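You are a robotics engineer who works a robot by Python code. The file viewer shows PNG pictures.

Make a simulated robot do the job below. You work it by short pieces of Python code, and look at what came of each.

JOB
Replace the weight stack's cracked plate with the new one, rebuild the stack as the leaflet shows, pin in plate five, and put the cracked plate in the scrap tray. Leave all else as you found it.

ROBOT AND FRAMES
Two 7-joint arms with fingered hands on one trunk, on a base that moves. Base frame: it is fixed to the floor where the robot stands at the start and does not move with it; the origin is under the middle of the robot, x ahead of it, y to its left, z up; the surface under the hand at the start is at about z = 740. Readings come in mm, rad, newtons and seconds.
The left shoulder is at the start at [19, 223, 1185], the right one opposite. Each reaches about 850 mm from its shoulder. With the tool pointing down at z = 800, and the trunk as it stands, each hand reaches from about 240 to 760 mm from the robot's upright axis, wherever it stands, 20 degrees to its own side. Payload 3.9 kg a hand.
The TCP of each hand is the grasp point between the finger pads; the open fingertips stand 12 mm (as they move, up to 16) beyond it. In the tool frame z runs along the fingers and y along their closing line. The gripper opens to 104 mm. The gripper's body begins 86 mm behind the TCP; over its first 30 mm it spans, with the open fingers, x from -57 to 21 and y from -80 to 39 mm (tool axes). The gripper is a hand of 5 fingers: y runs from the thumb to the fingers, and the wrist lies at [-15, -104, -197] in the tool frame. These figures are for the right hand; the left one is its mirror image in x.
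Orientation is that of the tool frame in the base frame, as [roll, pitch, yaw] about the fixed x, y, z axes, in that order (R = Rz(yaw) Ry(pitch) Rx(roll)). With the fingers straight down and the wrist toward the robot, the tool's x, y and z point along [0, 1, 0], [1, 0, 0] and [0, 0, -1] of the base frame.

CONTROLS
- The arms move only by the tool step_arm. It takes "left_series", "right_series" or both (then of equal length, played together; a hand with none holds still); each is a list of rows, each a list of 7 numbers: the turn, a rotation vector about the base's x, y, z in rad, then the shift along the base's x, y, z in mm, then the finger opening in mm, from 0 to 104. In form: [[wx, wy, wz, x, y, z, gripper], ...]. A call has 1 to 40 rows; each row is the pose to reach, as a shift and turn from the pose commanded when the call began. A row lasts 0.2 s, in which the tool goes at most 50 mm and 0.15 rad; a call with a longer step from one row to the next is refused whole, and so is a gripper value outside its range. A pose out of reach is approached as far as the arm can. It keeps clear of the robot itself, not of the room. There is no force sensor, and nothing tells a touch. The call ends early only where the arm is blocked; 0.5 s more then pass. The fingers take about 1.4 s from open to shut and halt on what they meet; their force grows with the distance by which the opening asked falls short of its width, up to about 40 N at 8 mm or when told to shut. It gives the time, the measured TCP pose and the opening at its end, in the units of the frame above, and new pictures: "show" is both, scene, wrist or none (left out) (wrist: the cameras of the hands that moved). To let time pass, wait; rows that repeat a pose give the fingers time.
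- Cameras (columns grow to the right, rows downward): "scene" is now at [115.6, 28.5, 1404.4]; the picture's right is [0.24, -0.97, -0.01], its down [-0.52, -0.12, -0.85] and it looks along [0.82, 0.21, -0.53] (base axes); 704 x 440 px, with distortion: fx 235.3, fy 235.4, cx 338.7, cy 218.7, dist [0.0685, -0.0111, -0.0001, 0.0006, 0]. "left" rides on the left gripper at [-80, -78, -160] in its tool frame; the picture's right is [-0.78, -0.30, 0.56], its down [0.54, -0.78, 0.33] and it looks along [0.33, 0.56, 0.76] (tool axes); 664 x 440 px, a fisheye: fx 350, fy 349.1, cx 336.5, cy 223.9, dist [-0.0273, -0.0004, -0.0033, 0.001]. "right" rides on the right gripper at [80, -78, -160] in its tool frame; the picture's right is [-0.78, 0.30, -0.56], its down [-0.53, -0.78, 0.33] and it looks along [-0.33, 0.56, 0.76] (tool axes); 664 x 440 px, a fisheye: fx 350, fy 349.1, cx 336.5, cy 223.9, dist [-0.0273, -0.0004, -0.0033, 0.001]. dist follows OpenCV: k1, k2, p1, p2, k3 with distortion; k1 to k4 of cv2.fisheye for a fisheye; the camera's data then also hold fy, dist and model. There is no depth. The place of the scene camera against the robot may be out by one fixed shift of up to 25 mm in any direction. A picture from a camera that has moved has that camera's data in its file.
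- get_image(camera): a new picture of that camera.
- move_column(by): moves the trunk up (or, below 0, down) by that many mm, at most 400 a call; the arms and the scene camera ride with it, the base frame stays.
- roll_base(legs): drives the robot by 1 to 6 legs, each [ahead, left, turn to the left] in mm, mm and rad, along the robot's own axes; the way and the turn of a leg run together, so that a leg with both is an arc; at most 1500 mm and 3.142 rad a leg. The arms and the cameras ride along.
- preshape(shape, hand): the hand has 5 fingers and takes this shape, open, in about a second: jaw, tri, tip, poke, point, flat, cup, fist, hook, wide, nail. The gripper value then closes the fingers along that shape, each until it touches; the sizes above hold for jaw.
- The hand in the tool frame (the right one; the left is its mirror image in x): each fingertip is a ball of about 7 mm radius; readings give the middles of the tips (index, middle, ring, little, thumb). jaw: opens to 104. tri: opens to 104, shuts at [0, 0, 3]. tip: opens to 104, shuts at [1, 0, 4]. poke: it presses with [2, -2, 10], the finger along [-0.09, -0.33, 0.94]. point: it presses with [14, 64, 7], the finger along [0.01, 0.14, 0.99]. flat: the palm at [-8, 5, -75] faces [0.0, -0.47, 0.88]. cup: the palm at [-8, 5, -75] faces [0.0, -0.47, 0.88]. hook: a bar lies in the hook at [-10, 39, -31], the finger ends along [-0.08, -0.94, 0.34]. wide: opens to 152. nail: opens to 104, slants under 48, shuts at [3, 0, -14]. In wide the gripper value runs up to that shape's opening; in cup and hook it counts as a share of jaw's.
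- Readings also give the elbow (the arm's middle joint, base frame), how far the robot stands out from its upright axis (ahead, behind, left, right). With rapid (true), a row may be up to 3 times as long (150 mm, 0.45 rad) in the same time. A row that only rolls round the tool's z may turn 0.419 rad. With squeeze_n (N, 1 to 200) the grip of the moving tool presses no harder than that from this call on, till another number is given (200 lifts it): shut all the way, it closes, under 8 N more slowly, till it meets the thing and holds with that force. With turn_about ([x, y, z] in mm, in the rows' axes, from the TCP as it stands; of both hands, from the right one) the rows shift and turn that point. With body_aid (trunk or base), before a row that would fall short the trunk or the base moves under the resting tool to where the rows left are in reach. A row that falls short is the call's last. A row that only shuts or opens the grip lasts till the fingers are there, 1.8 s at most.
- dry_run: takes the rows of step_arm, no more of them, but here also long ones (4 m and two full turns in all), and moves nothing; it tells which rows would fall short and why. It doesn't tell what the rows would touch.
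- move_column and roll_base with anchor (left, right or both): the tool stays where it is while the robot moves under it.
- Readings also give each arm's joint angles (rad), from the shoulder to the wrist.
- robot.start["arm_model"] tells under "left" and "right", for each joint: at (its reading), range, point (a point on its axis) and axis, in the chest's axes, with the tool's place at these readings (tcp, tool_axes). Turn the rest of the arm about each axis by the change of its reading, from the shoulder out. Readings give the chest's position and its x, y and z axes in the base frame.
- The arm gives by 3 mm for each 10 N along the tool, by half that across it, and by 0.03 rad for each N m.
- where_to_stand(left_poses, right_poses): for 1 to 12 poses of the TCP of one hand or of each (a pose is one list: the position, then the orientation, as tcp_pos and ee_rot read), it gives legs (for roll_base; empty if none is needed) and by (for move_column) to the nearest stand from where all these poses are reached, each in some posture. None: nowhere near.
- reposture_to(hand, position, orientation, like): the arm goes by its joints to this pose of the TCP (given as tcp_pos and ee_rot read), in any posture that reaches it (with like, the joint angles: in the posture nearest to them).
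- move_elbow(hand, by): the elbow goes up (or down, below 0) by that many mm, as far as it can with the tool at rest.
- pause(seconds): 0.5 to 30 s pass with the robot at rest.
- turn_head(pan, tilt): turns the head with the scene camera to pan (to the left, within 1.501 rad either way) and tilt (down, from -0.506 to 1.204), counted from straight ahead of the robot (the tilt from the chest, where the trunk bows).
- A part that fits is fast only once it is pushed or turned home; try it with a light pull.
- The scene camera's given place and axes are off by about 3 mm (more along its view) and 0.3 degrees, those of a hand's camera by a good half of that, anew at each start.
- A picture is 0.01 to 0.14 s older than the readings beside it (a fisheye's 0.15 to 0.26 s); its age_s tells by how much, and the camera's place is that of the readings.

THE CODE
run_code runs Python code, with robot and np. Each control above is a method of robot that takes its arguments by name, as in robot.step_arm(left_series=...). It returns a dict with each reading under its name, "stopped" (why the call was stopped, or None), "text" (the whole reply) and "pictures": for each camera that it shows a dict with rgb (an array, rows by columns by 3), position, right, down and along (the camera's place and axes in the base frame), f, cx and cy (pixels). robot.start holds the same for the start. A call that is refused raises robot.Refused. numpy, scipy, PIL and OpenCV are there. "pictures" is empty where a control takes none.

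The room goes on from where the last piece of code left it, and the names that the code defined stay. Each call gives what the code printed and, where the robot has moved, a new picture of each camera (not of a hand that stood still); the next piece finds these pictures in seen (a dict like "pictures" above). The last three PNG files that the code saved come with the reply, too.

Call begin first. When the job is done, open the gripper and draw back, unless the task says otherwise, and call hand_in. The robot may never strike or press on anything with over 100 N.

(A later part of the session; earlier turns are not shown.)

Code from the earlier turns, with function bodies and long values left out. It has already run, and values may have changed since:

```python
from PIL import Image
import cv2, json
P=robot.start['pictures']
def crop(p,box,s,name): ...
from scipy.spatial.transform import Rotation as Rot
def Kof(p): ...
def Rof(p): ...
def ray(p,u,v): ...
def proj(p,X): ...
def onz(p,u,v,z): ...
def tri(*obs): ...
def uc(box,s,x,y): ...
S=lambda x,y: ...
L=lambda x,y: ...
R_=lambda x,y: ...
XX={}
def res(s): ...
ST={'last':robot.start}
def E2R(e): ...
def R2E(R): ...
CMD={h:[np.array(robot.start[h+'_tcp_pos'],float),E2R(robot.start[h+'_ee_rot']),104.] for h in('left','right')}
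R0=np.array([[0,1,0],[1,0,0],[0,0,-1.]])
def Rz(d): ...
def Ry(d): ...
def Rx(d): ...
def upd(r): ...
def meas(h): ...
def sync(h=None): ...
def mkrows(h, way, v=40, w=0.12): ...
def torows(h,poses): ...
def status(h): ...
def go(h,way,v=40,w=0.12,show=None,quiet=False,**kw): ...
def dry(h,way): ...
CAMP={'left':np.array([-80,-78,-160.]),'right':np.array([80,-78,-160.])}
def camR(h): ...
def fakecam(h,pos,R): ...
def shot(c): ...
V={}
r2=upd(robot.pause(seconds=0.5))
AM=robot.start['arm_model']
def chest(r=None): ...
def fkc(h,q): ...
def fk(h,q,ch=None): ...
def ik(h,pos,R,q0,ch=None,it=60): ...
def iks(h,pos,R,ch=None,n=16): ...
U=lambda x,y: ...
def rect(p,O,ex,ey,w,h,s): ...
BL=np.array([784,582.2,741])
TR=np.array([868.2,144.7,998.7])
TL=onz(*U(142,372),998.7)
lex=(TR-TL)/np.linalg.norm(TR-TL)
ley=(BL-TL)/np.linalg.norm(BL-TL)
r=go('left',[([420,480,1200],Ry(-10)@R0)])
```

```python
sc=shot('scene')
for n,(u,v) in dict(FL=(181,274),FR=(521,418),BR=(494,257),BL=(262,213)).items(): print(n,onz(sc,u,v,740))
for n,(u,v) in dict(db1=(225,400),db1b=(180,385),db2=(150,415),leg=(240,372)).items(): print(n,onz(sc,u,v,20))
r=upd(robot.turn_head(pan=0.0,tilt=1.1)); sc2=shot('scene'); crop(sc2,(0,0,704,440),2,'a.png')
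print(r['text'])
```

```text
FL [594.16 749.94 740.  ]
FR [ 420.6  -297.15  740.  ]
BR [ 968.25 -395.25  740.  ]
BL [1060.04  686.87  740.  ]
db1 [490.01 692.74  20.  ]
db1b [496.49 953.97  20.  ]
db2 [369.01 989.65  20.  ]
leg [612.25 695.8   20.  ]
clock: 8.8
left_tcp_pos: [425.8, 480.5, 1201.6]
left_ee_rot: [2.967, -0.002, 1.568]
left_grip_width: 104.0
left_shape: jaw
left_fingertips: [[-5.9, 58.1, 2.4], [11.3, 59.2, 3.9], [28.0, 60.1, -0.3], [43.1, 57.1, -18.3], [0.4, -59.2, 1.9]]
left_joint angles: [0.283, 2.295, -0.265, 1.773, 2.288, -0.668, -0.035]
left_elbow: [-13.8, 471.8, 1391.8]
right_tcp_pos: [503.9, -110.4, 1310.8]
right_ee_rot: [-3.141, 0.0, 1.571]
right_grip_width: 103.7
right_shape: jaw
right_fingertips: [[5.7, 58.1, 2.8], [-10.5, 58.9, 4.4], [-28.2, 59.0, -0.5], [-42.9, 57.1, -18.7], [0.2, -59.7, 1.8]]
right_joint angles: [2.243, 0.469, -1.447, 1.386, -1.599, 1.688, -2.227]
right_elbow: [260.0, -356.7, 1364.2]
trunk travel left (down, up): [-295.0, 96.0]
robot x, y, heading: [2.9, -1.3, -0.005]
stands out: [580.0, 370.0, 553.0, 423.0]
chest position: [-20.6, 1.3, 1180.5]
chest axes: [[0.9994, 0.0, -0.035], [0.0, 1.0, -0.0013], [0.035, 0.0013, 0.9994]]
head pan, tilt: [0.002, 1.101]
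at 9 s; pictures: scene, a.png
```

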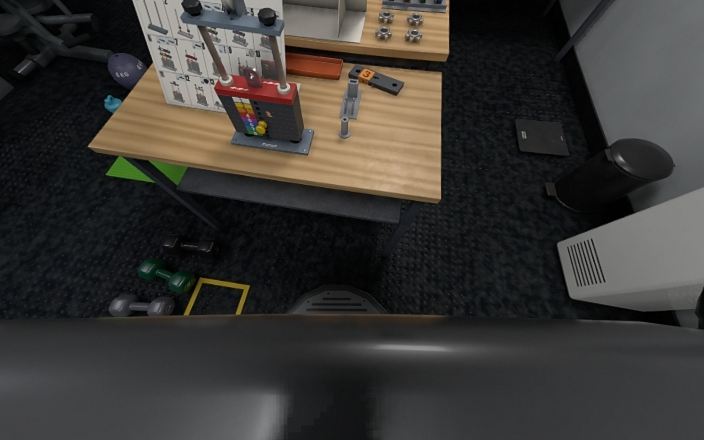

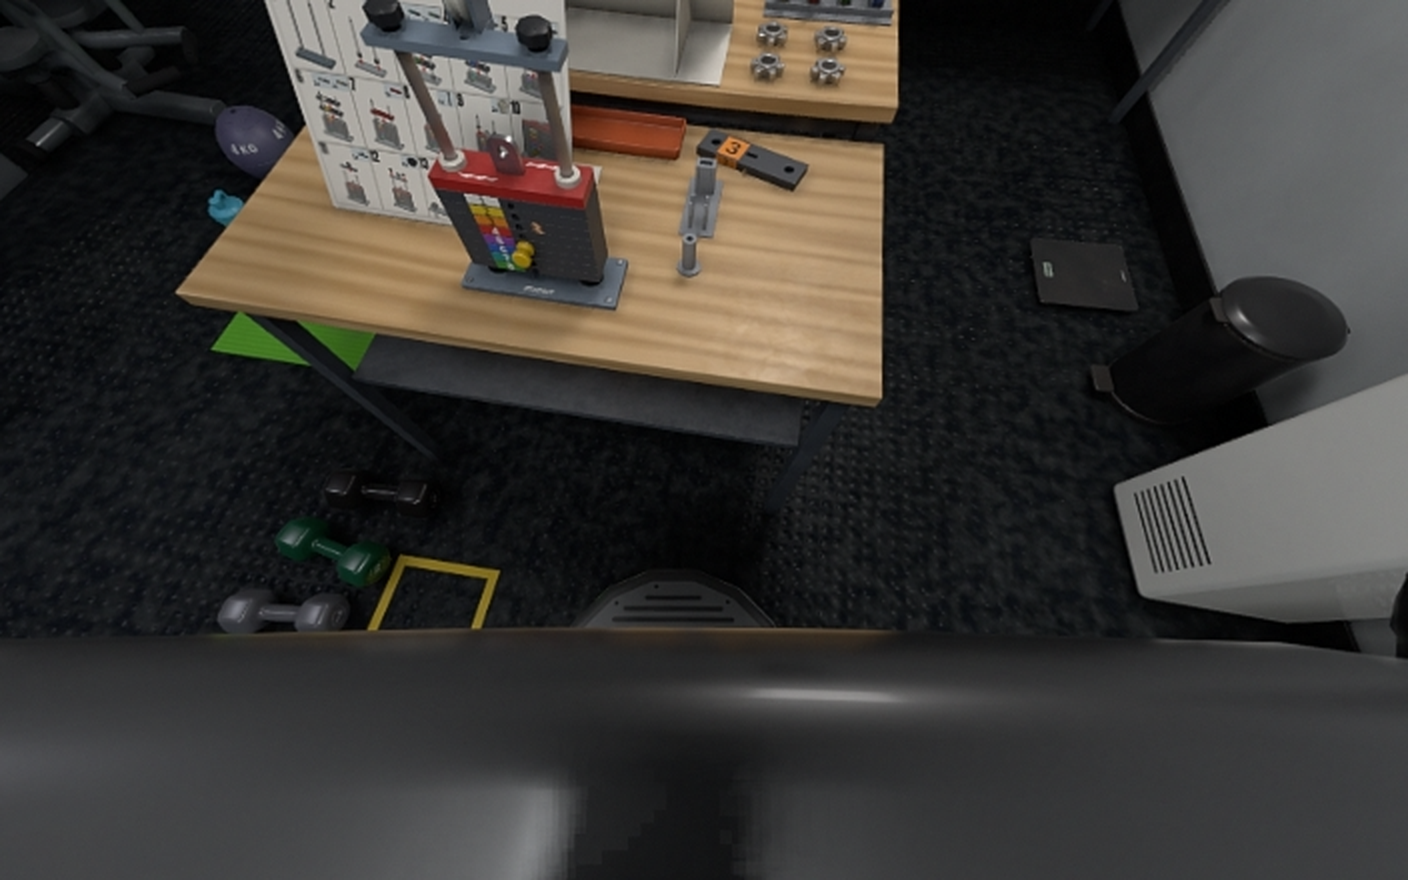

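```python
for z in (150,200,250,300): print(z,'base front',onz(sc2,336,285,z),'shelf',onz(sc2,399,222,z),onz(sc2,179,189,z))
print('legs',onz(sc2,385,256,0),onz(sc2,217,228,0))
print('shelf tri',tri((sc2,179,189),(sc,223,319)))
print('base', onz(P['right'],66,374,200),onz(P['left'],567,400,200),onz(P['left'],610,335,200),onz(P['right'],130,405,200))
YAW=-9.0
TU=Rz(YAW)[:,0];TV=Rz(YAW)[:,1]
def T(u,v,z): return u*TU+v*TV+np.array([0,0,z])
def toT(p): p=np.asarray(p,float); return np.array([p@TU,p@TV,p[2]])
for n in XX: print(n,toT(XX[n]))
RT=Rz(YAW)@R0
for (bu,bv,dz) in [(170,230,0),(170,230,80)]:
    ch=(T(bu-20,bv,1181+dz),Rz(YAW)@Ry(2))
    for h,pt in [('right',(603,309,1160)),('right',(603,309,850)),('right',(510,-90,750)),('right',(810,-90,750)),('right',(930,10,750)),('left',(603,309,1160)),('left',(603,309,850)),('left',(550,600,750))]:
        o=iks(h,T(*pt),RT,ch,n=8); print(dz,h,pt,[(a[0],round(a[1],2)) for a in o[:2]])
```

```text
150 base front [267.4    5.94 150.  ] shelf [ 605.6  -338.35  150.  ] [810.58 908.64 150.  ]
200 base front [259.24   5.44 200.  ] shelf [ 583.18 -324.34  200.  ] [779.52 870.08 200.  ]
250 base front [251.08   4.93 250.  ] shelf [ 560.77 -310.33  250.  ] [748.46 831.52 250.  ]
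300 base front [242.92   4.43 300.  ] shelf [ 538.35 -296.33  300.  ] [717.4  792.96 300.  ]
legs [ 456.35 -276.15   -0.  ] [631.15 729.     0.  ]
shelf tri (array([647.24, 709.22, 410.97]), [0.6, 0.6])
base [220.34 127.9  200.  ] [141.78 214.14 200.  ] [255.09  -5.81 200.  ] [ 244.76 -119.46  200.  ]
knobL [ 606.38  383.38 1069.74]
knobR [ 606.6   232.45 1068.64]
baseFR [566.07 194.96 746.48]
baseBR [645.66 192.5  748.12]
baseFL [568.   423.99 740.53]
post [666.33  81.24 792.53]
socket [842.47  81.05 794.06]
nh1 [960.41  76.44 751.94]
nh2 [903.6  -62.89 753.85]
leafTR [834.84 278.76 998.71]
leafBL [684.89 698.84 741.62]
redFR [576.32 208.02 915.54]
redFL [577.95 405.54 914.16]
pin [554.18 309.71 820.37]
trayFR [916.71 143.81 752.19]
trayBR [1002.24  142.07  756.39]
0 right (603, 309, 1160) [(array([ 2.23,  0.1 , -1.69,  1.64, -1.6 ,  1.45, -1.59]), np.float64(0.5))]
0 right (603, 309, 850) [(array([ 1.59,  0.02, -1.98,  1.71, -2.31,  1.33, -1.22]), np.float64(0.43)), (array([ 0.69, -0.04, -1.03,  1.71, -0.01, -1.75,  1.03]), np.float64(0.26))]
0 right (510, -90, 750) [(array([-0.29,  0.36,  0.18,  2.15,  0.38, -1.19,  0.05]), np.float64(0.37)), (array([-0.17,  1.12, -0.42,  2.15, -2.84,  0.9 , -2.18]), np.float64(0.02))]
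0 right (810, -90, 750) [(array([ 0.71,  0.18,  0.08,  0.96,  0.2 , -1.02, -0.19]), np.float64(0.58)), (array([ 1.3 ,  0.64, -1.83,  0.96, -1.96,  0.49, -2.47]), np.float64(0.53))]
0 right (930, 10, 750) []
0 left (603, 309, 1160) [(array([ 2.2 ,  0.59, -1.66,  1.98, -1.66,  1.48, -1.74]), np.float64(0.53))]
0 left (603, 309, 850) [(array([ 1.48,  0.57, -1.89,  2.06, -2.52,  1.33, -1.42]), np.float64(0.34)), (array([ 0.37,  0.16, -0.58,  2.06, -0.04, -1.71,  0.59]), np.float64(0.3))]
0 left (550, 600, 750) [(array([-0.15,  0.39,  0.27,  1.97,  0.49, -1.21, -0.09]), np.float64(0.55)), (array([ 0.04,  1.25, -0.59,  1.97, -2.67,  0.72, -2.21]), np.float64(0.19))]
80 right (603, 309, 1160) [(array([ 2.1 ,  0.09, -1.77,  1.76, -1.76,  1.4 , -1.44]), np.float64(0.49))]
80 right (603, 309, 850) [(array([ 1.4 , -0.  , -2.04,  1.57, -2.48,  1.27, -1.21]), np.float64(0.38)), (array([ 0.57, -0.02, -1.06,  1.57, -0.11, -1.54,  1.06]), np.float64(0.38))]
80 right (510, -90, 750) [(array([-0.31,  0.28,  0.14,  1.91,  0.34, -0.95, -0.04]), np.float64(0.6)), (array([-0.16, -0.15,  0.5 ,  1.91, -2.84,  1.11,  2.55]), np.float64(0.03))]
80 right (810, -90, 750) [(array([ 0.78,  0.12,  0.22,  0.6 ,  0.15, -0.73, -0.35]), np.float64(0.53)), (array([ 1.16, -0.09,  1.91,  0.6 ,  2.22,  0.54,  2.04]), np.float64(0.31))]
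80 right (930, 10, 750) []
80 left (603, 309, 1160) [(array([ 2.05,  0.6 , -1.73,  2.1 , -1.85,  1.42, -1.61]), np.float64(0.41))]
80 left (603, 309, 850) [(array([ 0.26,  0.2 , -0.61,  1.91, -0.09, -1.45,  0.64]), np.float64(0.55)), (array([ 1.3 ,  0.53, -1.93,  1.91, -2.71,  1.25, -1.38]), np.float64(0.15))]
80 left (550, 600, 750) [(array([-0.16,  0.29,  0.25,  1.74,  0.46, -0.99, -0.23]), np.float64(0.69)), (array([-0.03, -0.  ,  0.53,  1.74, -2.77,  1.13,  2.55]), np.float64(0.1))]
at 9 s; pictures: none, as the robot has not moved
```

```python
upd(robot.turn_head(pan=0.0,tilt=0.85))
x,y,hd=ST['last']['robot x, y, heading']; c=toT([x,y,0])
r=upd(robot.roll_base(legs=[[0,0,float(np.radians(YAW)-hd)],[float(180-c[0]),float(230-c[1]),0]]))
print(r['text']); sync()
sc3=shot('scene'); crop(sc3,(150,40,560,340),3.3,'a.png')
for n in ['knobL','knobR','post','nh2']: print(n,proj(sc3,XX[n]))
```

```text
clock: 13.3
left_tcp_pos: [698.6, 607.2, 1201.6]
left_ee_rot: [2.969, -0.002, 1.42]
left_grip_width: 104.0
left_shape: jaw
left_fingertips: [[-5.9, 58.1, 2.4], [11.3, 59.2, 3.9], [28.0, 60.1, -0.3], [43.1, 57.1, -18.3], [0.4, -59.2, 1.9]]
left_joint angles: [0.283, 2.295, -0.265, 1.773, 2.288, -0.667, -0.033]
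left_elbow: [264.6, 662.3, 1395.1]
right_tcp_pos: [687.4, 11.9, 1311.1]
right_ee_rot: [-3.14, 0.0, 1.417]
right_grip_width: 103.7
right_shape: jaw
right_fingertips: [[5.7, 58.1, 2.8], [-10.5, 58.9, 4.4], [-28.2, 59.0, -0.5], [-42.9, 57.1, -18.7], [0.2, -59.7, 1.8]]
right_joint angles: [2.243, 0.471, -1.447, 1.386, -1.599, 1.688, -2.227]
right_elbow: [411.8, -190.9, 1361.1]
trunk travel left (down, up): [-296.0, 96.0]
robot x, y, heading: [210.6, 194.4, -0.156]
stands out: [580.0, 370.0, 553.0, 423.0]
chest position: [187.3, 201.0, 1181.2]
chest axes: [[0.988, -0.1504, -0.0351], [0.1504, 0.9886, -0.0015], [0.0349, -0.0038, 0.9994]]
head pan, tilt: [0.002, 0.848]
knobL [251.03 175.12]
knobR [333.31 176.37]
post [387.2 236.4]
nh2 [417.26 189.56]
at 13 s; pictures: scene, right, left, a.png
```

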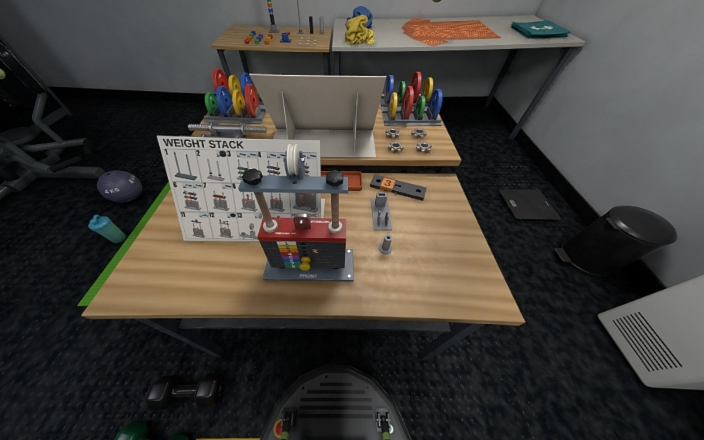

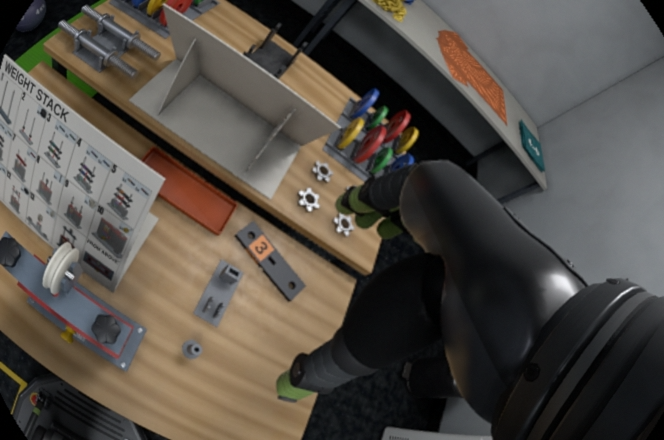

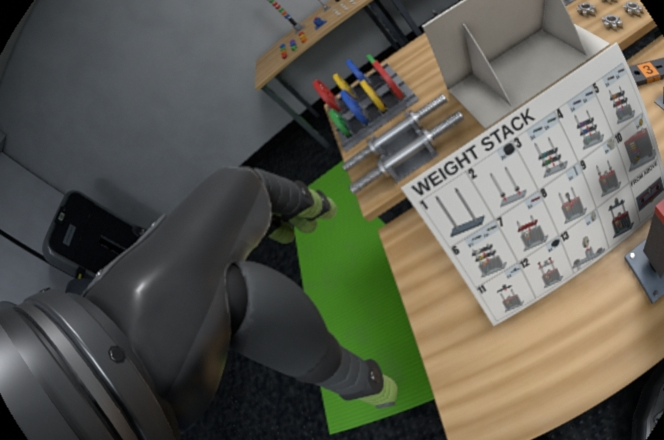

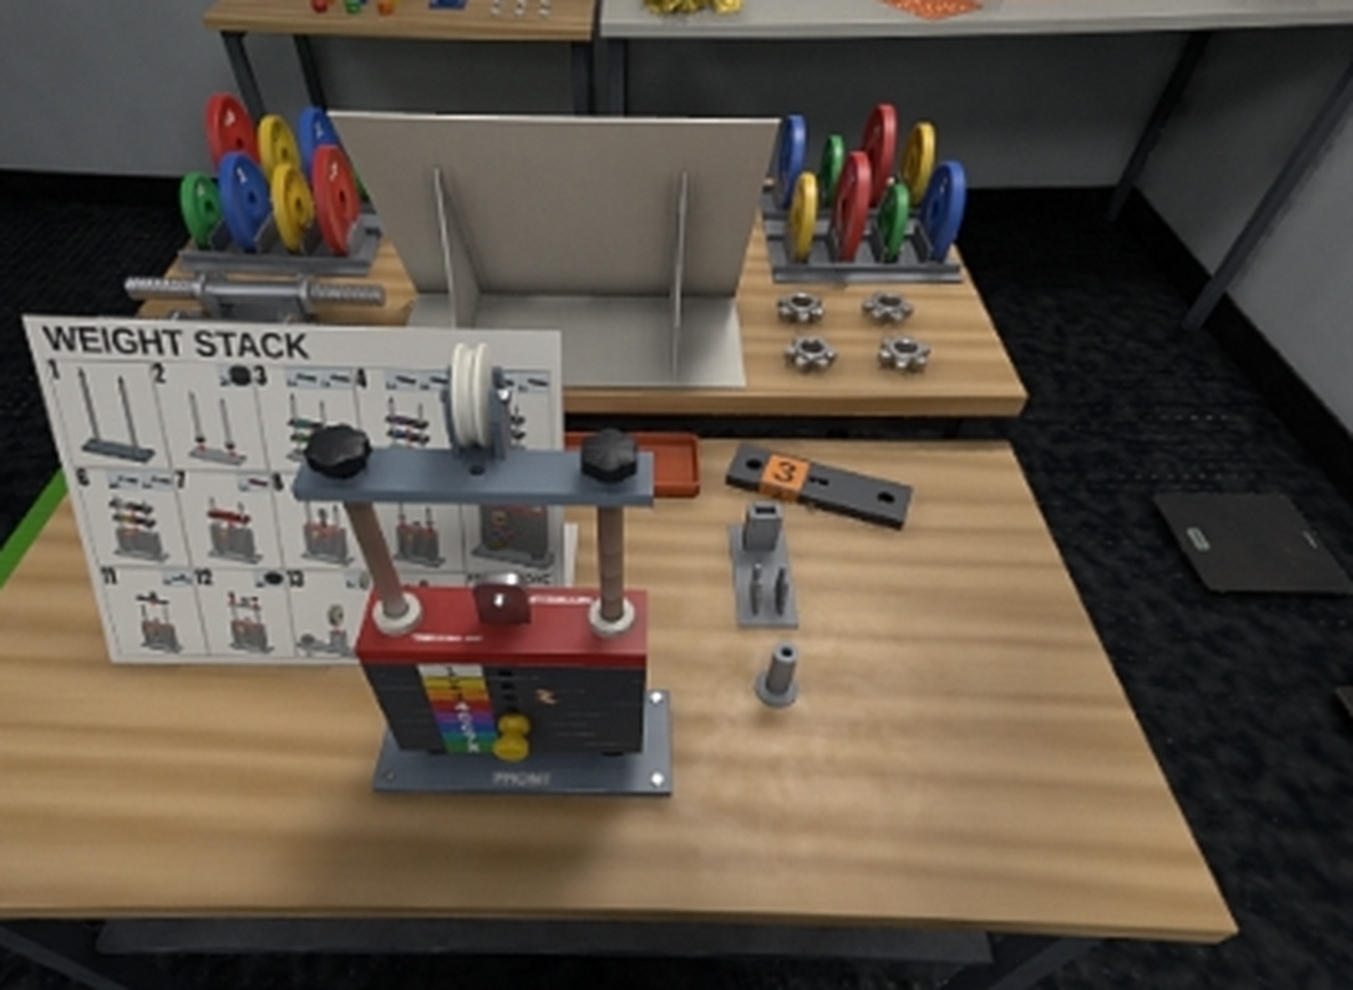

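```python
def RTt(yaw=0,pitch=0,roll=0):
    # table-aligned tool-down orientation, then pitch (fingers forward +), roll about u, yaw about z
    return Rz(YAW+yaw)@Rx(roll)@Ry(-pitch)@R0
def handpts(h,pos,R,g=104):
    s=1 if h=='right' else -1
    o=g/2+7
    sp=[(6,o,3,9),(-11,o,4,9),(-28,o,0,9),(-43,o,-19,9),(0,-o,2,9),(0,-o/2-25,-40,14),(0,-55,-80,20),(6,o/2+28,-35,12),(-43,o/2+25,-50,12),(8,35,-75,16),(-42,35,-80,16),(-15,-30,-110,42),(-15,-65,-150,42),(-15,-104,-197,45),(80,-78,-165,30),(50,-100,-190,25)]
    a=np.array(sp,float);a[:,0]*=s
    return np.array(pos)+a[:,:3]@R.T,a[:,3]
def boxd(p,lo,hi):
    d=np.maximum(np.array(lo)-p,p-np.array(hi)); return np.linalg.norm(np.maximum(d,0))+min(d.max(),0)
LO=toT(TL);LN=np.cross(lex,ley)
OBST={'table':([462,-228,700],[1020,835,740]),'base':([556,183,740],[656,433,750]),'plates':([576,207,750],[636,408,925]),
 'rodL':([598,375,750],[614,391,1055]),'rodR':([598,224,750],[614,240,1055]),'bar':([585,208,1038],[628,408,1075]),'pulley':([595,290,1040],[660,325,1125]),
 'post':([650,65,740],[682,97,795]),'holder':([740,55,740],[865,107,797])}
def clear(h,pos,R,g=104,skip=(),pr=True):
    pts,rad=handpts(h,pos,R,g);out={}
    for n,(lo,hi) in OBST.items():
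        if n in skip: continue
        d=[boxd(toT(p),lo,hi)-r for p,r in zip(pts,rad)];out[n]=(round(min(d)),int(np.argmin(d)))
    d=[boxd(np.array([(p-TL)@lex,(p-TL)@ley,(p-TL)@LN]),[0,0,-2],[420,304,2])-r for p,r in zip(pts,rad)];out['leaflet']=(round(min(d)),int(np.argmin(d)))
    o={k:v for k,v in out.items() if v[0]<60}
    if pr: print('clear',o)
    return min(v[0] for v in out.values())
def bycam(h,campos,R): return np.array(campos)-R@CAMP[h]
R=RTt(-15,20);pos=bycam('left',T(530,520,985),R);print(toT(pos));clear('left',pos,R)
c=fakecam('left',pos,R);print(proj(c,[TL+lex*a+ley*b for a,b in [(0,0),(420,0),(0,300),(420,300),(210,250)]]))
for o in iks('left',pos,R):print(o)
dry('left',[(T(500,650,1150),RTt(0,10)),(pos,R)])
```

```text
[671.5  562.84 861.43]
clear {'leaflet': (20, 2)}
[[100.52 192.59]
 [417.65 -94.2 ]
 [311.23 428.81]
 [640.67 126.1 ]
 [465.1  239.57]]
(array([ 0.91,  1.32, -1.32,  1.88,  0.43, -0.38,  0.99]), np.float64(0.6283973073231366), array([ 386.44,  710.87, 1118.72]))
(array([ 0.12,  0.51,  0.16,  1.88,  0.78, -1.04, -0.26]), np.float64(0.6283733136856668), array([327.05, 569.7 , 899.07]))
(array([ 0.23,  0.16,  0.43,  1.88, -2.49,  1.31,  2.55]), np.float64(0.36840417178198903), array([348.8 , 460.49, 867.83]))
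(array([ 0.53,  1.26, -0.86,  1.88, -2.54,  0.44, -2.43]), np.float64(0.32276491730493406), array([ 371.09,  708.26, 1085.45]))
(array([ 1.81, -0.16,  2.41,  1.88,  2.54,  1.37,  0.71]), np.float64(0.15995903199725925), array([ 571.7 ,  328.56, 1233.13]))
(array([-1.11,  2.05,  0.4 ,  1.88, -0.5 , -0.4 ,  2.3 ]), np.float64(0.044858401116672386), array([ 452.25,  675.65, 1229.1 ]))
(array([ 1.51, -0.38,  2.02,  1.88, -0.38, -1.55, -2.08]), np.float64(0.022174874647018117), array([ 548.89,  264.69, 1142.07]))
every row is in reach
left fingertips at the last pose, as now bent (base frame): [[800.0, 424.0, 878.0], [808.0, 439.0, 877.0], [815.0, 455.0, 881.0], [812.0, 472.0, 898.0], [702.0, 474.0, 839.0]]
at 13 s; pictures: scene
```

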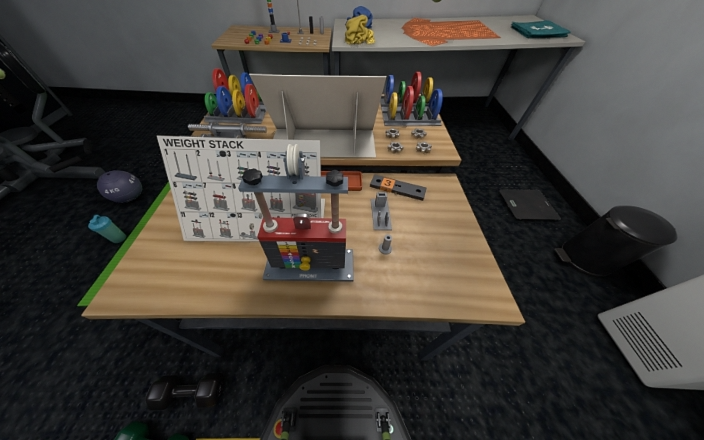

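```python
def repose(h,pos,R,like=None):
    a=dict(hand=h,position=list(map(float,pos)),orientation=list(map(float,R2E(R))))
    if like is not None: a['like']=list(map(float,like))
    r=upd(robot.reposture_to(**a)); CMD[h][0]=np.array(pos,float);CMD[h][1]=R; status(h); print(r[h+'_joint angles'],toT(r[h+'_elbow'])); return r
p1=T(520,680,1080);R1=RTt(0,15)
o=iks('left',p1,R1)
for a in o:print(a)
q,e,m,_=ik('left',p1,R1,[0.6,1.1,-0.5,2.0,1.0,-1.0,0.2]);print(q,e,m)
repose('left',p1,R1,q)
```

```text
(array([ 2.29, -0.1 ,  1.81,  2.25, -1.24, -1.52, -2.19]), np.float64(0.26351660465771687), array([ 512.1 ,  362.89, 1383.2 ]))
(array([ 0.95,  2.13, -0.94,  2.25,  1.55, -0.53,  0.4 ]), np.float64(0.26335184460821903), array([ 185.22,  716.16, 1286.38]))
(array([ 2.42, -0.06,  1.89,  2.25,  1.86,  1.38,  0.91]), np.float64(0.26331816674301756), array([ 487.45,  378.43, 1413.5 ]))
(array([-0.36,  1.07,  1.02,  2.25,  1.28, -1.41,  0.23]), np.float64(0.26323612919196826), array([ 259.44,  713.66, 1045.16]))
(array([ 1.02,  2.1 , -0.97,  2.25, -1.61,  0.58, -2.75]), np.float64(0.25649291792947304), array([ 184.88,  720.69, 1272.24]))
(array([-0.55,  1.12,  1.13,  2.25, -1.83,  1.31, -2.88]), np.float64(0.12388719726189512), array([ 242.74,  723.07, 1069.54]))
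(array([ 0.37,  2.47, -0.79,  2.25,  0.42,  0.04,  1.73]), np.float64(0.09644710394156641), array([ 225.  ,  637.64, 1418.56]))
(array([ 0.33,  2.5 , -0.79,  2.25, -2.1 , -0.08, -2.02]), np.float64(0.0629808083609098), array([ 231.78,  628.13, 1427.97]))
[ 1.16  2.06 -1.04  2.25  1.5  -0.67  0.39] 3.3937204801216066e-13 0.26335359304009387
left t 16.4 pos [ 620.2  589.3 1079.1] err [ 0.23 -0.98 -0.9 ] rot err deg [0.08 0.17 0.25] grip 104.0 stopped None
[1.122, 2.063, -1.016, 2.253, 1.499, -0.66, 0.407] [  73.1   746.02 1256.5 ]
at 16 s; pictures: scene, left
```

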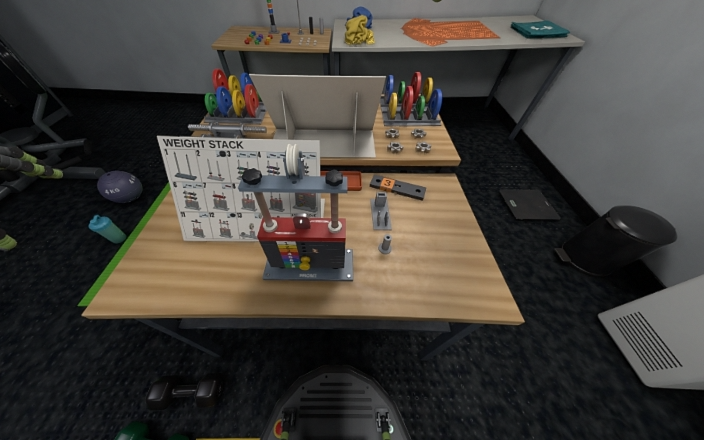

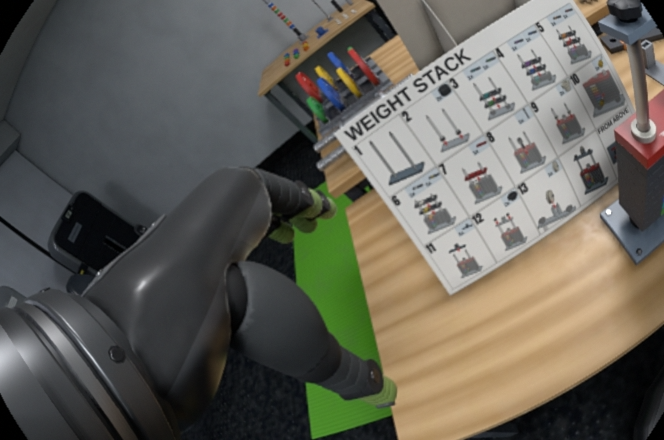

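```python
def status(h):
    r=ST['last'];p,R=meas(h)
    e=Rot.from_matrix(R@CMD[h][1].T).as_rotvec()
    print(h,'t',r['clock'],'T',toT(p),'err',toT(p-CMD[h][0]),'rot',toT(np.degrees(e)),'g',r[h+'_grip_width'],'q',np.array(r[h+'_joint angles']))
    for k in r:
        if k not in KNOWN and 'allow a turn' not in k: print('  !!',k,r[k])
    if r['stopped']: print('  STOPPED',r['stopped'])
KNOWN=set(robot.start.keys())
def short(r): return any('out of reach' in k for k in r)
def go(h,way,v=40,w=0.12,show=None,quiet=False,**kw):
    poses=mkrows(h,way,v,w)
    while poses:
        ch,poses=poses[:40],poses[40:]
        a={h+'_series':torows(h,ch)}
        if show and not poses: a['show']=show
        r=upd(robot.step_arm(**a,**kw))
        CMD[h]=list(ch[-1])
        if r['stopped'] or short(r):
            status(h); sync(h); raise RuntimeError('move ended early')
    if not quiet: status(h)
    return r
def shots(c,n=4):
    ps=[shot(c) for i in range(n)]; p=dict(ps[-1]); p['rgb']=np.mean([q['rgb'] for q in ps],0).round().astype(np.uint8); return p
R=RTt(-15,20);pos=T(655,590,862);clear('left',pos,R)
go('left',[(pos,R)],v=30)
upd(robot.pause(seconds=0.5))
V['l2']=shots('left',6)
Image.fromarray(rect(V['l2'],TL+ley*100,lex,ley,420,204,3.8)).save('a.png')
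```

```text
clear {'leaflet': (35, 2)}
left t 19.5 T [655.22 589.66 862.1 ] err [ 0.22 -0.34  0.1 ] rot [-0.1   0.06  0.  ] g 104.0 q [ 0.91  1.4  -1.35  1.9   0.43 -0.29  1.  ]
at 20 s; pictures: scene, left, a.png
```

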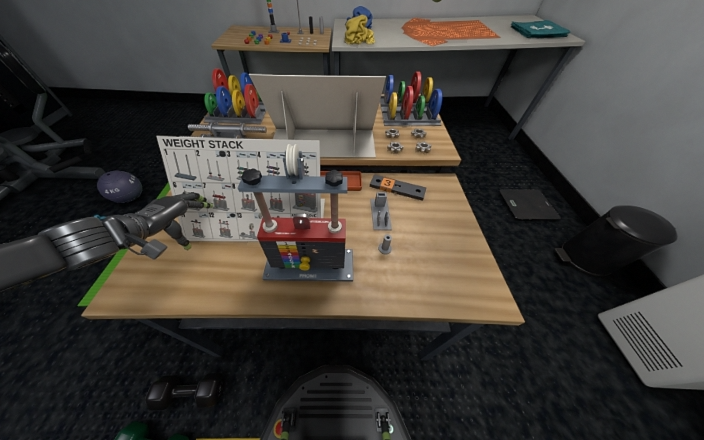

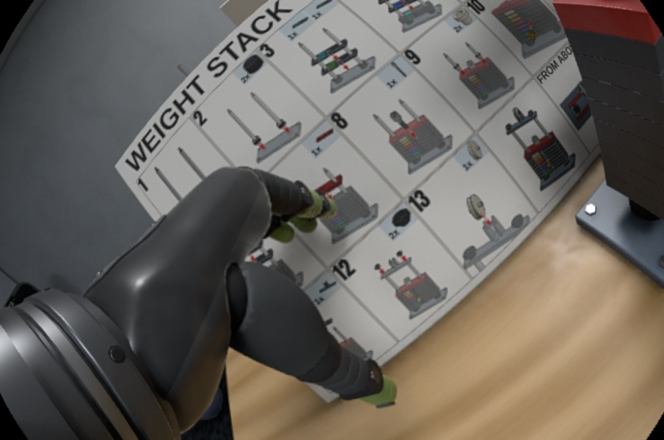

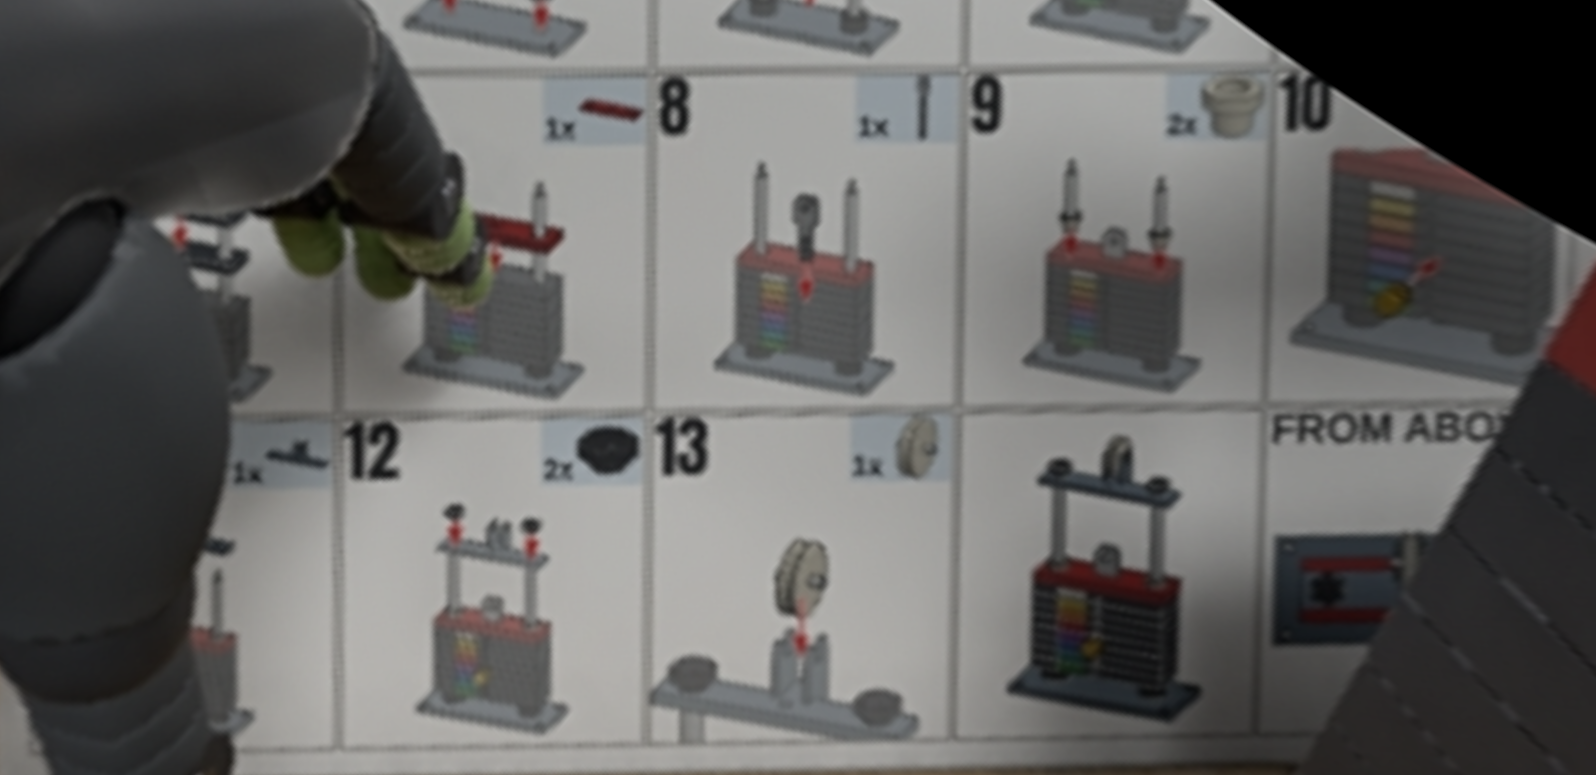

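```python
VW={}
def view(p,target,width,name=None,size=(1000,1000),up=(0,0,1),lines=None,gain=1.0):
    # pinhole view centred on target (base frame), 'width' mm across at the target
    target=np.array(target,float);a=target-p['position'];D=np.linalg.norm(a);a/=D
    r_=np.cross(a,up);r_/=np.linalg.norm(r_);d_=np.cross(a,r_);f=size[0]*D/width
    xs,ys=np.meshgrid(np.arange(size[0])-size[0]/2,np.arange(size[1])-size[1]/2)
    X=p['position']+100*(a+xs[...,None]/f*r_+ys[...,None]/f*d_)
    uv=proj(p,X).astype(np.float32);im=cv2.remap(p['rgb'],uv[...,0],uv[...,1],cv2.INTER_CUBIC)
    if gain!=1: im=(255*(im/255.)**(1/gain)).astype(np.uint8)
    q=dict(position=p['position'],right=r_,down=d_,along=a,f=f,fy=f,cx=size[0]/2,cy=size[1]/2,dist=np.zeros(5),model='radial',rgb=im)
    if lines is not None: im=draw(q,lines)
    if name: Image.fromarray(im).save(name+'.png'); VW[name]=q
    q['out']=im
    return q
def draw(q,lines,col=(0,255,255)):
    im=q['rgb'].copy()
    for l in lines:
        c=col
        if isinstance(l,tuple): l,c=l
        uv=proj(q,np.array(l)); cv2.polylines(im,[np.round(uv*16).astype(np.int32)],False,c,1,cv2.LINE_AA,4)
    return im
R=RTt(-15,30);pos=bycam('left',T(380,380,1020),R);print(toT(pos));clear('left',pos,R)
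c=fakecam('left',pos,R);print(proj(c,[T(576,207,925),T(576,408,925),T(576,207,770),T(576,408,770),T(606,232,1070),T(606,308,1120)]))
dry('left',[(T(520,590,900),None),(pos,R)])
R2=RTt(15,30);pos2=bycam('right',T(380,240,1020),R2);print(toT(pos2));clear('right',pos2,R2)
dry('right',[(T(500,100,1200),RT),(pos2,R2)])
for o in iks('right',pos2,R2):print(o)
```

```text
[540.38 417.78 920.11]
clear {'plates': (13, 0), 'rodL': (2, 0), 'bar': (48, 9)}
[[548.93  64.34]
 [342.19 245.63]
 [603.1  211.1 ]
 [452.01 358.24]
 [392.46 -72.9 ]
 [261.11 -69.45]]
left hand would fall short: row 2 (row 2: joint 4 at its end (1 is at the shoulder); short by 62.0 mm and 0.07 rad; the last pose is in reach with the trunk moved by 50.0 mm; with body_aid the robot looks for a place from which the rows are in reach)
left fingertips at the last pose, as now bent (base frame): [[644.0, 302.0, 947.0], [652.0, 317.0, 946.0], [658.0, 333.0, 950.0], [653.0, 351.0, 965.0], [553.0, 348.0, 889.0]]
[543.76 201.97 918.64]
clear {'plates': (11, 1), 'rodR': (-3, 0), 'bar': (46, 9)}
right hand would fall short: row 2 (row 2: joint 4 at its end (1 is at the shoulder); short by 204.0 mm and 0.401 rad; another posture of the arm reaches the last pose; with body_aid the robot looks for a place from which the rows are in reach)
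right fingertips at the last pose, as now bent (base frame): [[618.0, 124.0, 946.0], [622.0, 107.0, 945.0], [621.0, 90.0, 949.0], [612.0, 74.0, 964.0], [518.0, 107.0, 888.0]]
(array([ 0.4 ,  0.47, -1.09,  2.42,  2.76,  1.44, -2.21]), np.float64(0.09101103339394268), array([ 287.93, -175.28,  903.3 ]))
(array([ 0.02,  0.18, -0.73,  2.42, -0.41, -1.24,  0.46]), np.float64(0.09078174115920179), array([194.56, -73.43, 855.08]))
(array([ 0.61,  0.54, -1.28,  2.42, -0.34, -1.51,  1.13]), np.float64(0.09067410186998437), array([ 330.37, -202.37,  939.44]))
(array([-0.32, -0.33, -0.45,  2.42,  2.85,  1.  ,  2.93]), np.float64(0.014497003284355436), array([120.52,  99.14, 885.5 ]))
at 20 s; pictures: scene
```

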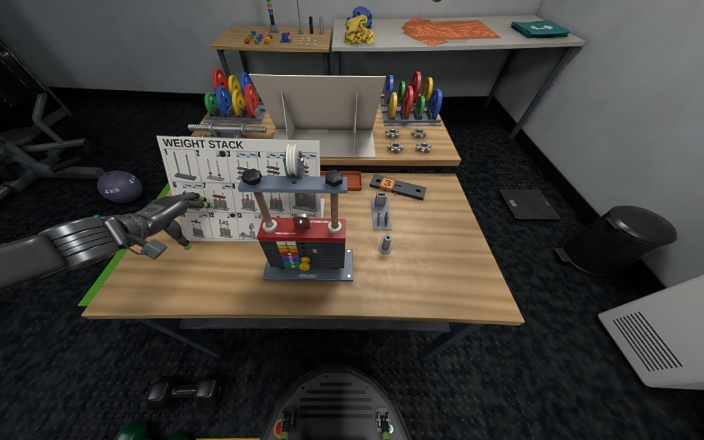

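```python
poly=np.array([(0,280),(85,278),(195,170),(235,155),(315,170),(345,205),(325,240),(285,255),(312,275),(342,335),(408,372),(405,418),(338,408),(238,358),(220,405),(175,440),(0,440)])
MASK={}
m=np.ones((440,664),np.uint8);cv2.fillPoly(m,[poly],0);yy,xx=np.mgrid[:440,:664];m[np.hypot(xx-336,yy-224)>345]=0;m[:8]=0;m[-8:]=0;m[:,-8:]=0;MASK['left']=m
m=np.ones((440,664),np.uint8);pp=poly.copy();pp[:,0]=673-pp[:,0];cv2.fillPoly(m,[pp],0);m[np.hypot(xx-336,yy-224)>345]=0;m[:8]=0;m[-8:]=0;m[:,:8]=0;MASK['right']=m
def vis(h,pos,R,pts):
    uv=np.round(proj(fakecam(h,pos,R),np.array(pts))).astype(int)
    return all(0<=u<664 and 0<=v<440 and MASK[h][v,u] for u,v in uv)
def findview(h,camT,ptsT,spread=30,cl=30,n=3,mj=0.15,q0=None,yaws=None):
    rng=np.random.default_rng(1);pts=[T(*p) for p in ptsT];cand=[]
    s=1 if h=='right' else -1
    for i in range(5000):
        d=rng.normal(0,spread,3);y=s*rng.uniform(*(yaws or (-40,90)));pi=rng.uniform(-10,70);ro=rng.uniform(-35,35)
        R=RTt(y,pi,ro);pos=bycam(h,T(*(np.array(camT)+d)),R)
        if vis(h,pos,R,pts): cand.append((np.linalg.norm(d)+0.5*abs(ro)+0.2*abs(y),pos,R,(y,pi,ro),d))
    cand.sort(key=lambda c:c[0]);out=[]
    for c in cand[:300]:
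        if clear(h,c[1],c[2],pr=False)<cl: continue
        q,e,m,pts_=ik(h,c[1],c[2],q0 if q0 is not None else ST['last'][h+'_joint angles'],it=40)
        if e<1 and m>mj:
            out.append((c[1],c[2],q));print('tcp',toT(c[1]),'ypr',np.array(c[3]),'cam',camT+c[4],'q',q,'elbow',toT(pts_[3]))
            if len(out)>=n:break
    if not out: print('none',len(cand))
    return out
front=[(576,207,925),(576,408,925),(576,207,770),(576,408,770),(606,308,960)]
oL=findview('left',(400,440,1000),front)
oR=findview('right',(400,170,1000),front,q0=[0.5,0.8,-1.0,2.2,0,-1,0.5])
```

```text
tcp [532.54 447.89 862.54] ypr [  0.2   23.81 -31.6 ] cam [ 399.04  441.25 1001.34] q [-0.04  1.32 -0.75  2.36 -0.53 -0.69  2.2 ] elbow [ 197.43  764.09 1085.44]
tcp [537.61 462.99 870.41] ypr [-13.05  27.25 -14.78] cam [390.17 447.7  993.52] q [ 0.21  1.44 -0.96  2.36 -0.52 -0.6   1.96] elbow [ 211.58  772.27 1122.17]
tcp [576.36 457.57 916.35] ypr [-13.99  43.69 -23.08] cam [ 405.18  451.59 1004.6 ] q [-0.19  1.26 -0.47  2.3  -0.87 -0.56  2.25] elbow [ 182.2   758.22 1067.98]
tcp [537.17 161.34 873.32] ypr [ 3.69 34.37 29.38] cam [380.27 176.18 990.36] q [-0.16  0.49 -0.7   2.35 -0.63 -0.86  1.41] elbow [ 152.64 -139.95  887.78]
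tcp [570.43 147.22 876.43] ypr [15.64 32.83 20.76] cam [411.97 145.11 992.28] q [ 0.05  0.68 -0.68  2.31 -0.23 -0.78  1.17] elbow [ 214.78 -191.51  916.89]
tcp [539.55 146.8  842.65] ypr [-1.56 15.78 31.76] cam [420.59 146.4  998.81] q [-0.02  0.61 -0.65  2.33 -0.12 -0.98  1.32] elbow [ 195.   -174.85  904.54]
at 20 s; pictures: none, as the robot has not moved
```

```python
go('right',[(T(600,-100,1230),RT)])
p1=T(560,-150,1100);R1=RTt(0,10)
q,e,m,_=ik('right',p1,R1,[1.1,1.2,-1.0,2.0,1.2,-1.0,0.4]);print(q,e,m)
repose('right',p1,R1,q)
```

```text
right t 22.5 T [ 597.65 -100.34 1230.6 ] err [-2.35 -0.34  0.6 ] rot [-0.    0.02  0.19] g 103.8 q [ 2.17  1.19 -1.41  1.87 -1.57  1.66 -2.46]
[ 1.11  1.71 -0.74  2.28  1.35 -1.12  0.7 ] 2.0063404719588323e-13 0.2348116805172804
right t 28.1 T [ 559.52 -150.42 1100.  ] err [-0.48 -0.42  0.  ] rot [-0.34  0.05 -0.04] g 103.8 q [ 1.12  1.71 -0.75  2.28  1.34 -1.12  0.7 ]
[1.117, 1.712, -0.75, 2.281, 1.34, -1.121, 0.696] [ 175.62 -321.89 1210.1 ]
at 28 s; pictures: scene, right
```

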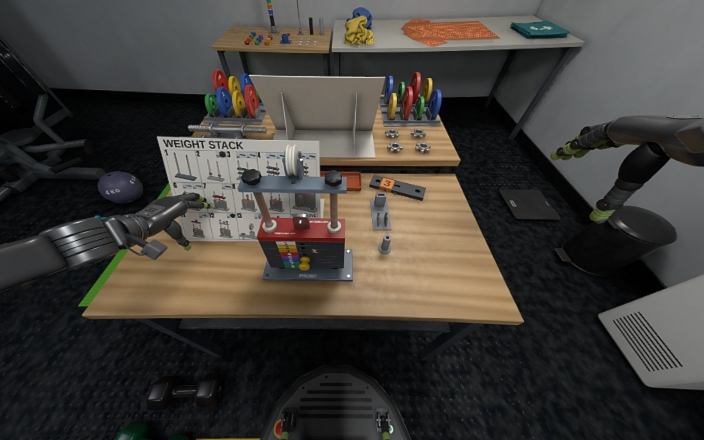

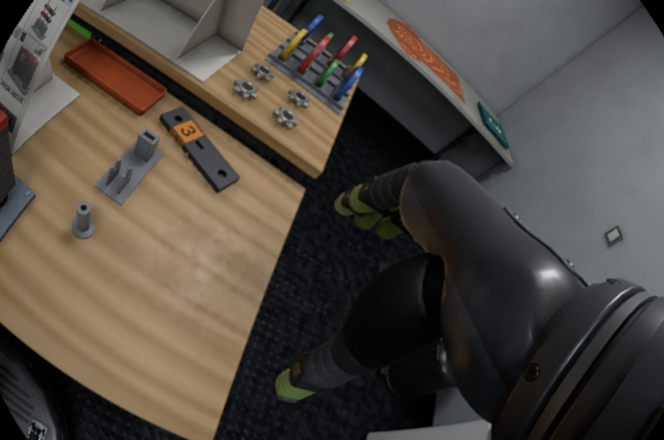

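```python
def pathclear(h,way,skip=(),g=None):
    ps=mkrows(h,way,v=15,w=0.08); c=[clear(h,p,R,gg if g is None else g,skip=skip,pr=False) for p,R,gg in ps]; i=int(np.argmin(c)); print('min clear',c[i],'at',toT(ps[i][0])); clear(h,ps[i][0],ps[i][1],ps[i][2],skip=skip); return c[i]
def dryok(h,way):
    poses=mkrows(h,way,v=1e5,w=3.0)
    r=robot.dry_run(**{h+'_series':torows(h,poses)}); t=r['text'].split('\n')[0]; print(t); return t.startswith('every row')
def safe(h,way,minc=15,skip=(),**kw):
    if pathclear(h,way,skip)<minc: raise RuntimeError('too close')
    if not dryok(h,way): raise RuntimeError('reach')
    return go(h,way,**kw)
V['r0']=shot('right')
safe('left',[(T(560,560,880),RTt(-10,25,-10)),oL[1][:2]],v=30)
safe('right',[(T(560,0,950),RTt(5,25,15)),(T(555,140,880),RTt(10,32,22))],v=30)
upd(robot.pause(seconds=0.5))
V['l3']=shots('left');V['r3']=shots('right')
view(V['l3'],T(590,308,860),300,'a',gain=1.3);view(V['r3'],T(590,308,860),300,'b',gain=1.3);
```

```text
min clear 34 at [537.61 462.99 870.41]
clear {'plates': (34, 0), 'rodL': (52, 0)}
every row is in reach
left t 30.8 T [537.92 461.53 872.  ] err [ 0.31 -1.45  1.59] rot [ 0.04 -0.07 -0.15] g 104.0 q [ 0.52  1.45 -1.28  2.35 -0.55 -0.62  2.02]
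min clear 54 at [555. 140. 880.]
clear {'plates': (54, 0)}
right hand would fall short: row 1, 2 (row 1: joint 4 at its end (1 is at the shoulder); short by 74.0 mm and 0.122 rad; another posture of the arm reaches the last pose; with body_aid the robot looks for a place from which the rows are in reach)
Traceback (most recent call last):
  File "code18", line 13, in <module>
    safe('right',[(T(560,0,950),RTt(5,25,15)),(T(555,140,880),RTt(10,32,22))],v=30)
    ~~~~^^^^^^^^^^^^^^^^^^^^^^^^^^^^^^^^^^^^^^^^^^^^^^^^^^^^^^^^^^^^^^^^^^^^^^^^^^^
  File "code18", line 9, in safe
    if not dryok(h,way): raise RuntimeError('reach')
                         ^^^^^^^^^^^^^^^^^^^^^^^^^^^
RuntimeError: reach
at 31 s; pictures: scene, left
```

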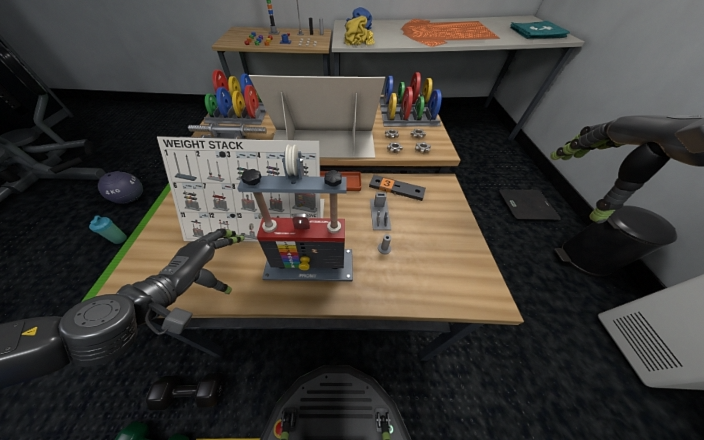

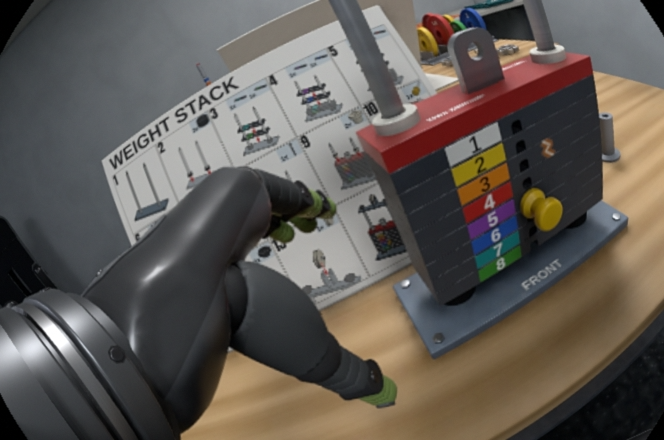

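```python
V['l3']=shots('left')
view(V['l3'],T(590,308,860),300,'a',gain=1.3)
safe('right',[(T(590,-120,900),RTt(0,15,5)),(T(570,0,860),RTt(5,20,15)),(T(560,135,865),RTt(10,28,22))],v=30)
upd(robot.pause(seconds=0.5))
V['r3']=shots('right')
view(V['r3'],T(590,308,860),300,'b',gain=1.3);
```

```text
min clear 57 at [560. 135. 865.]
clear {'plates': (57, 0)}
every row is in reach
right t 34.8 T [557.18 136.65 865.2 ] err [-2.82  1.65  0.2 ] rot [-0.02  0.11  0.09] g 103.8 q [ 0.56  0.93 -1.3   2.34 -0.39 -1.03  1.77]
at 35 s; pictures: scene, right, a.png, b.png
```

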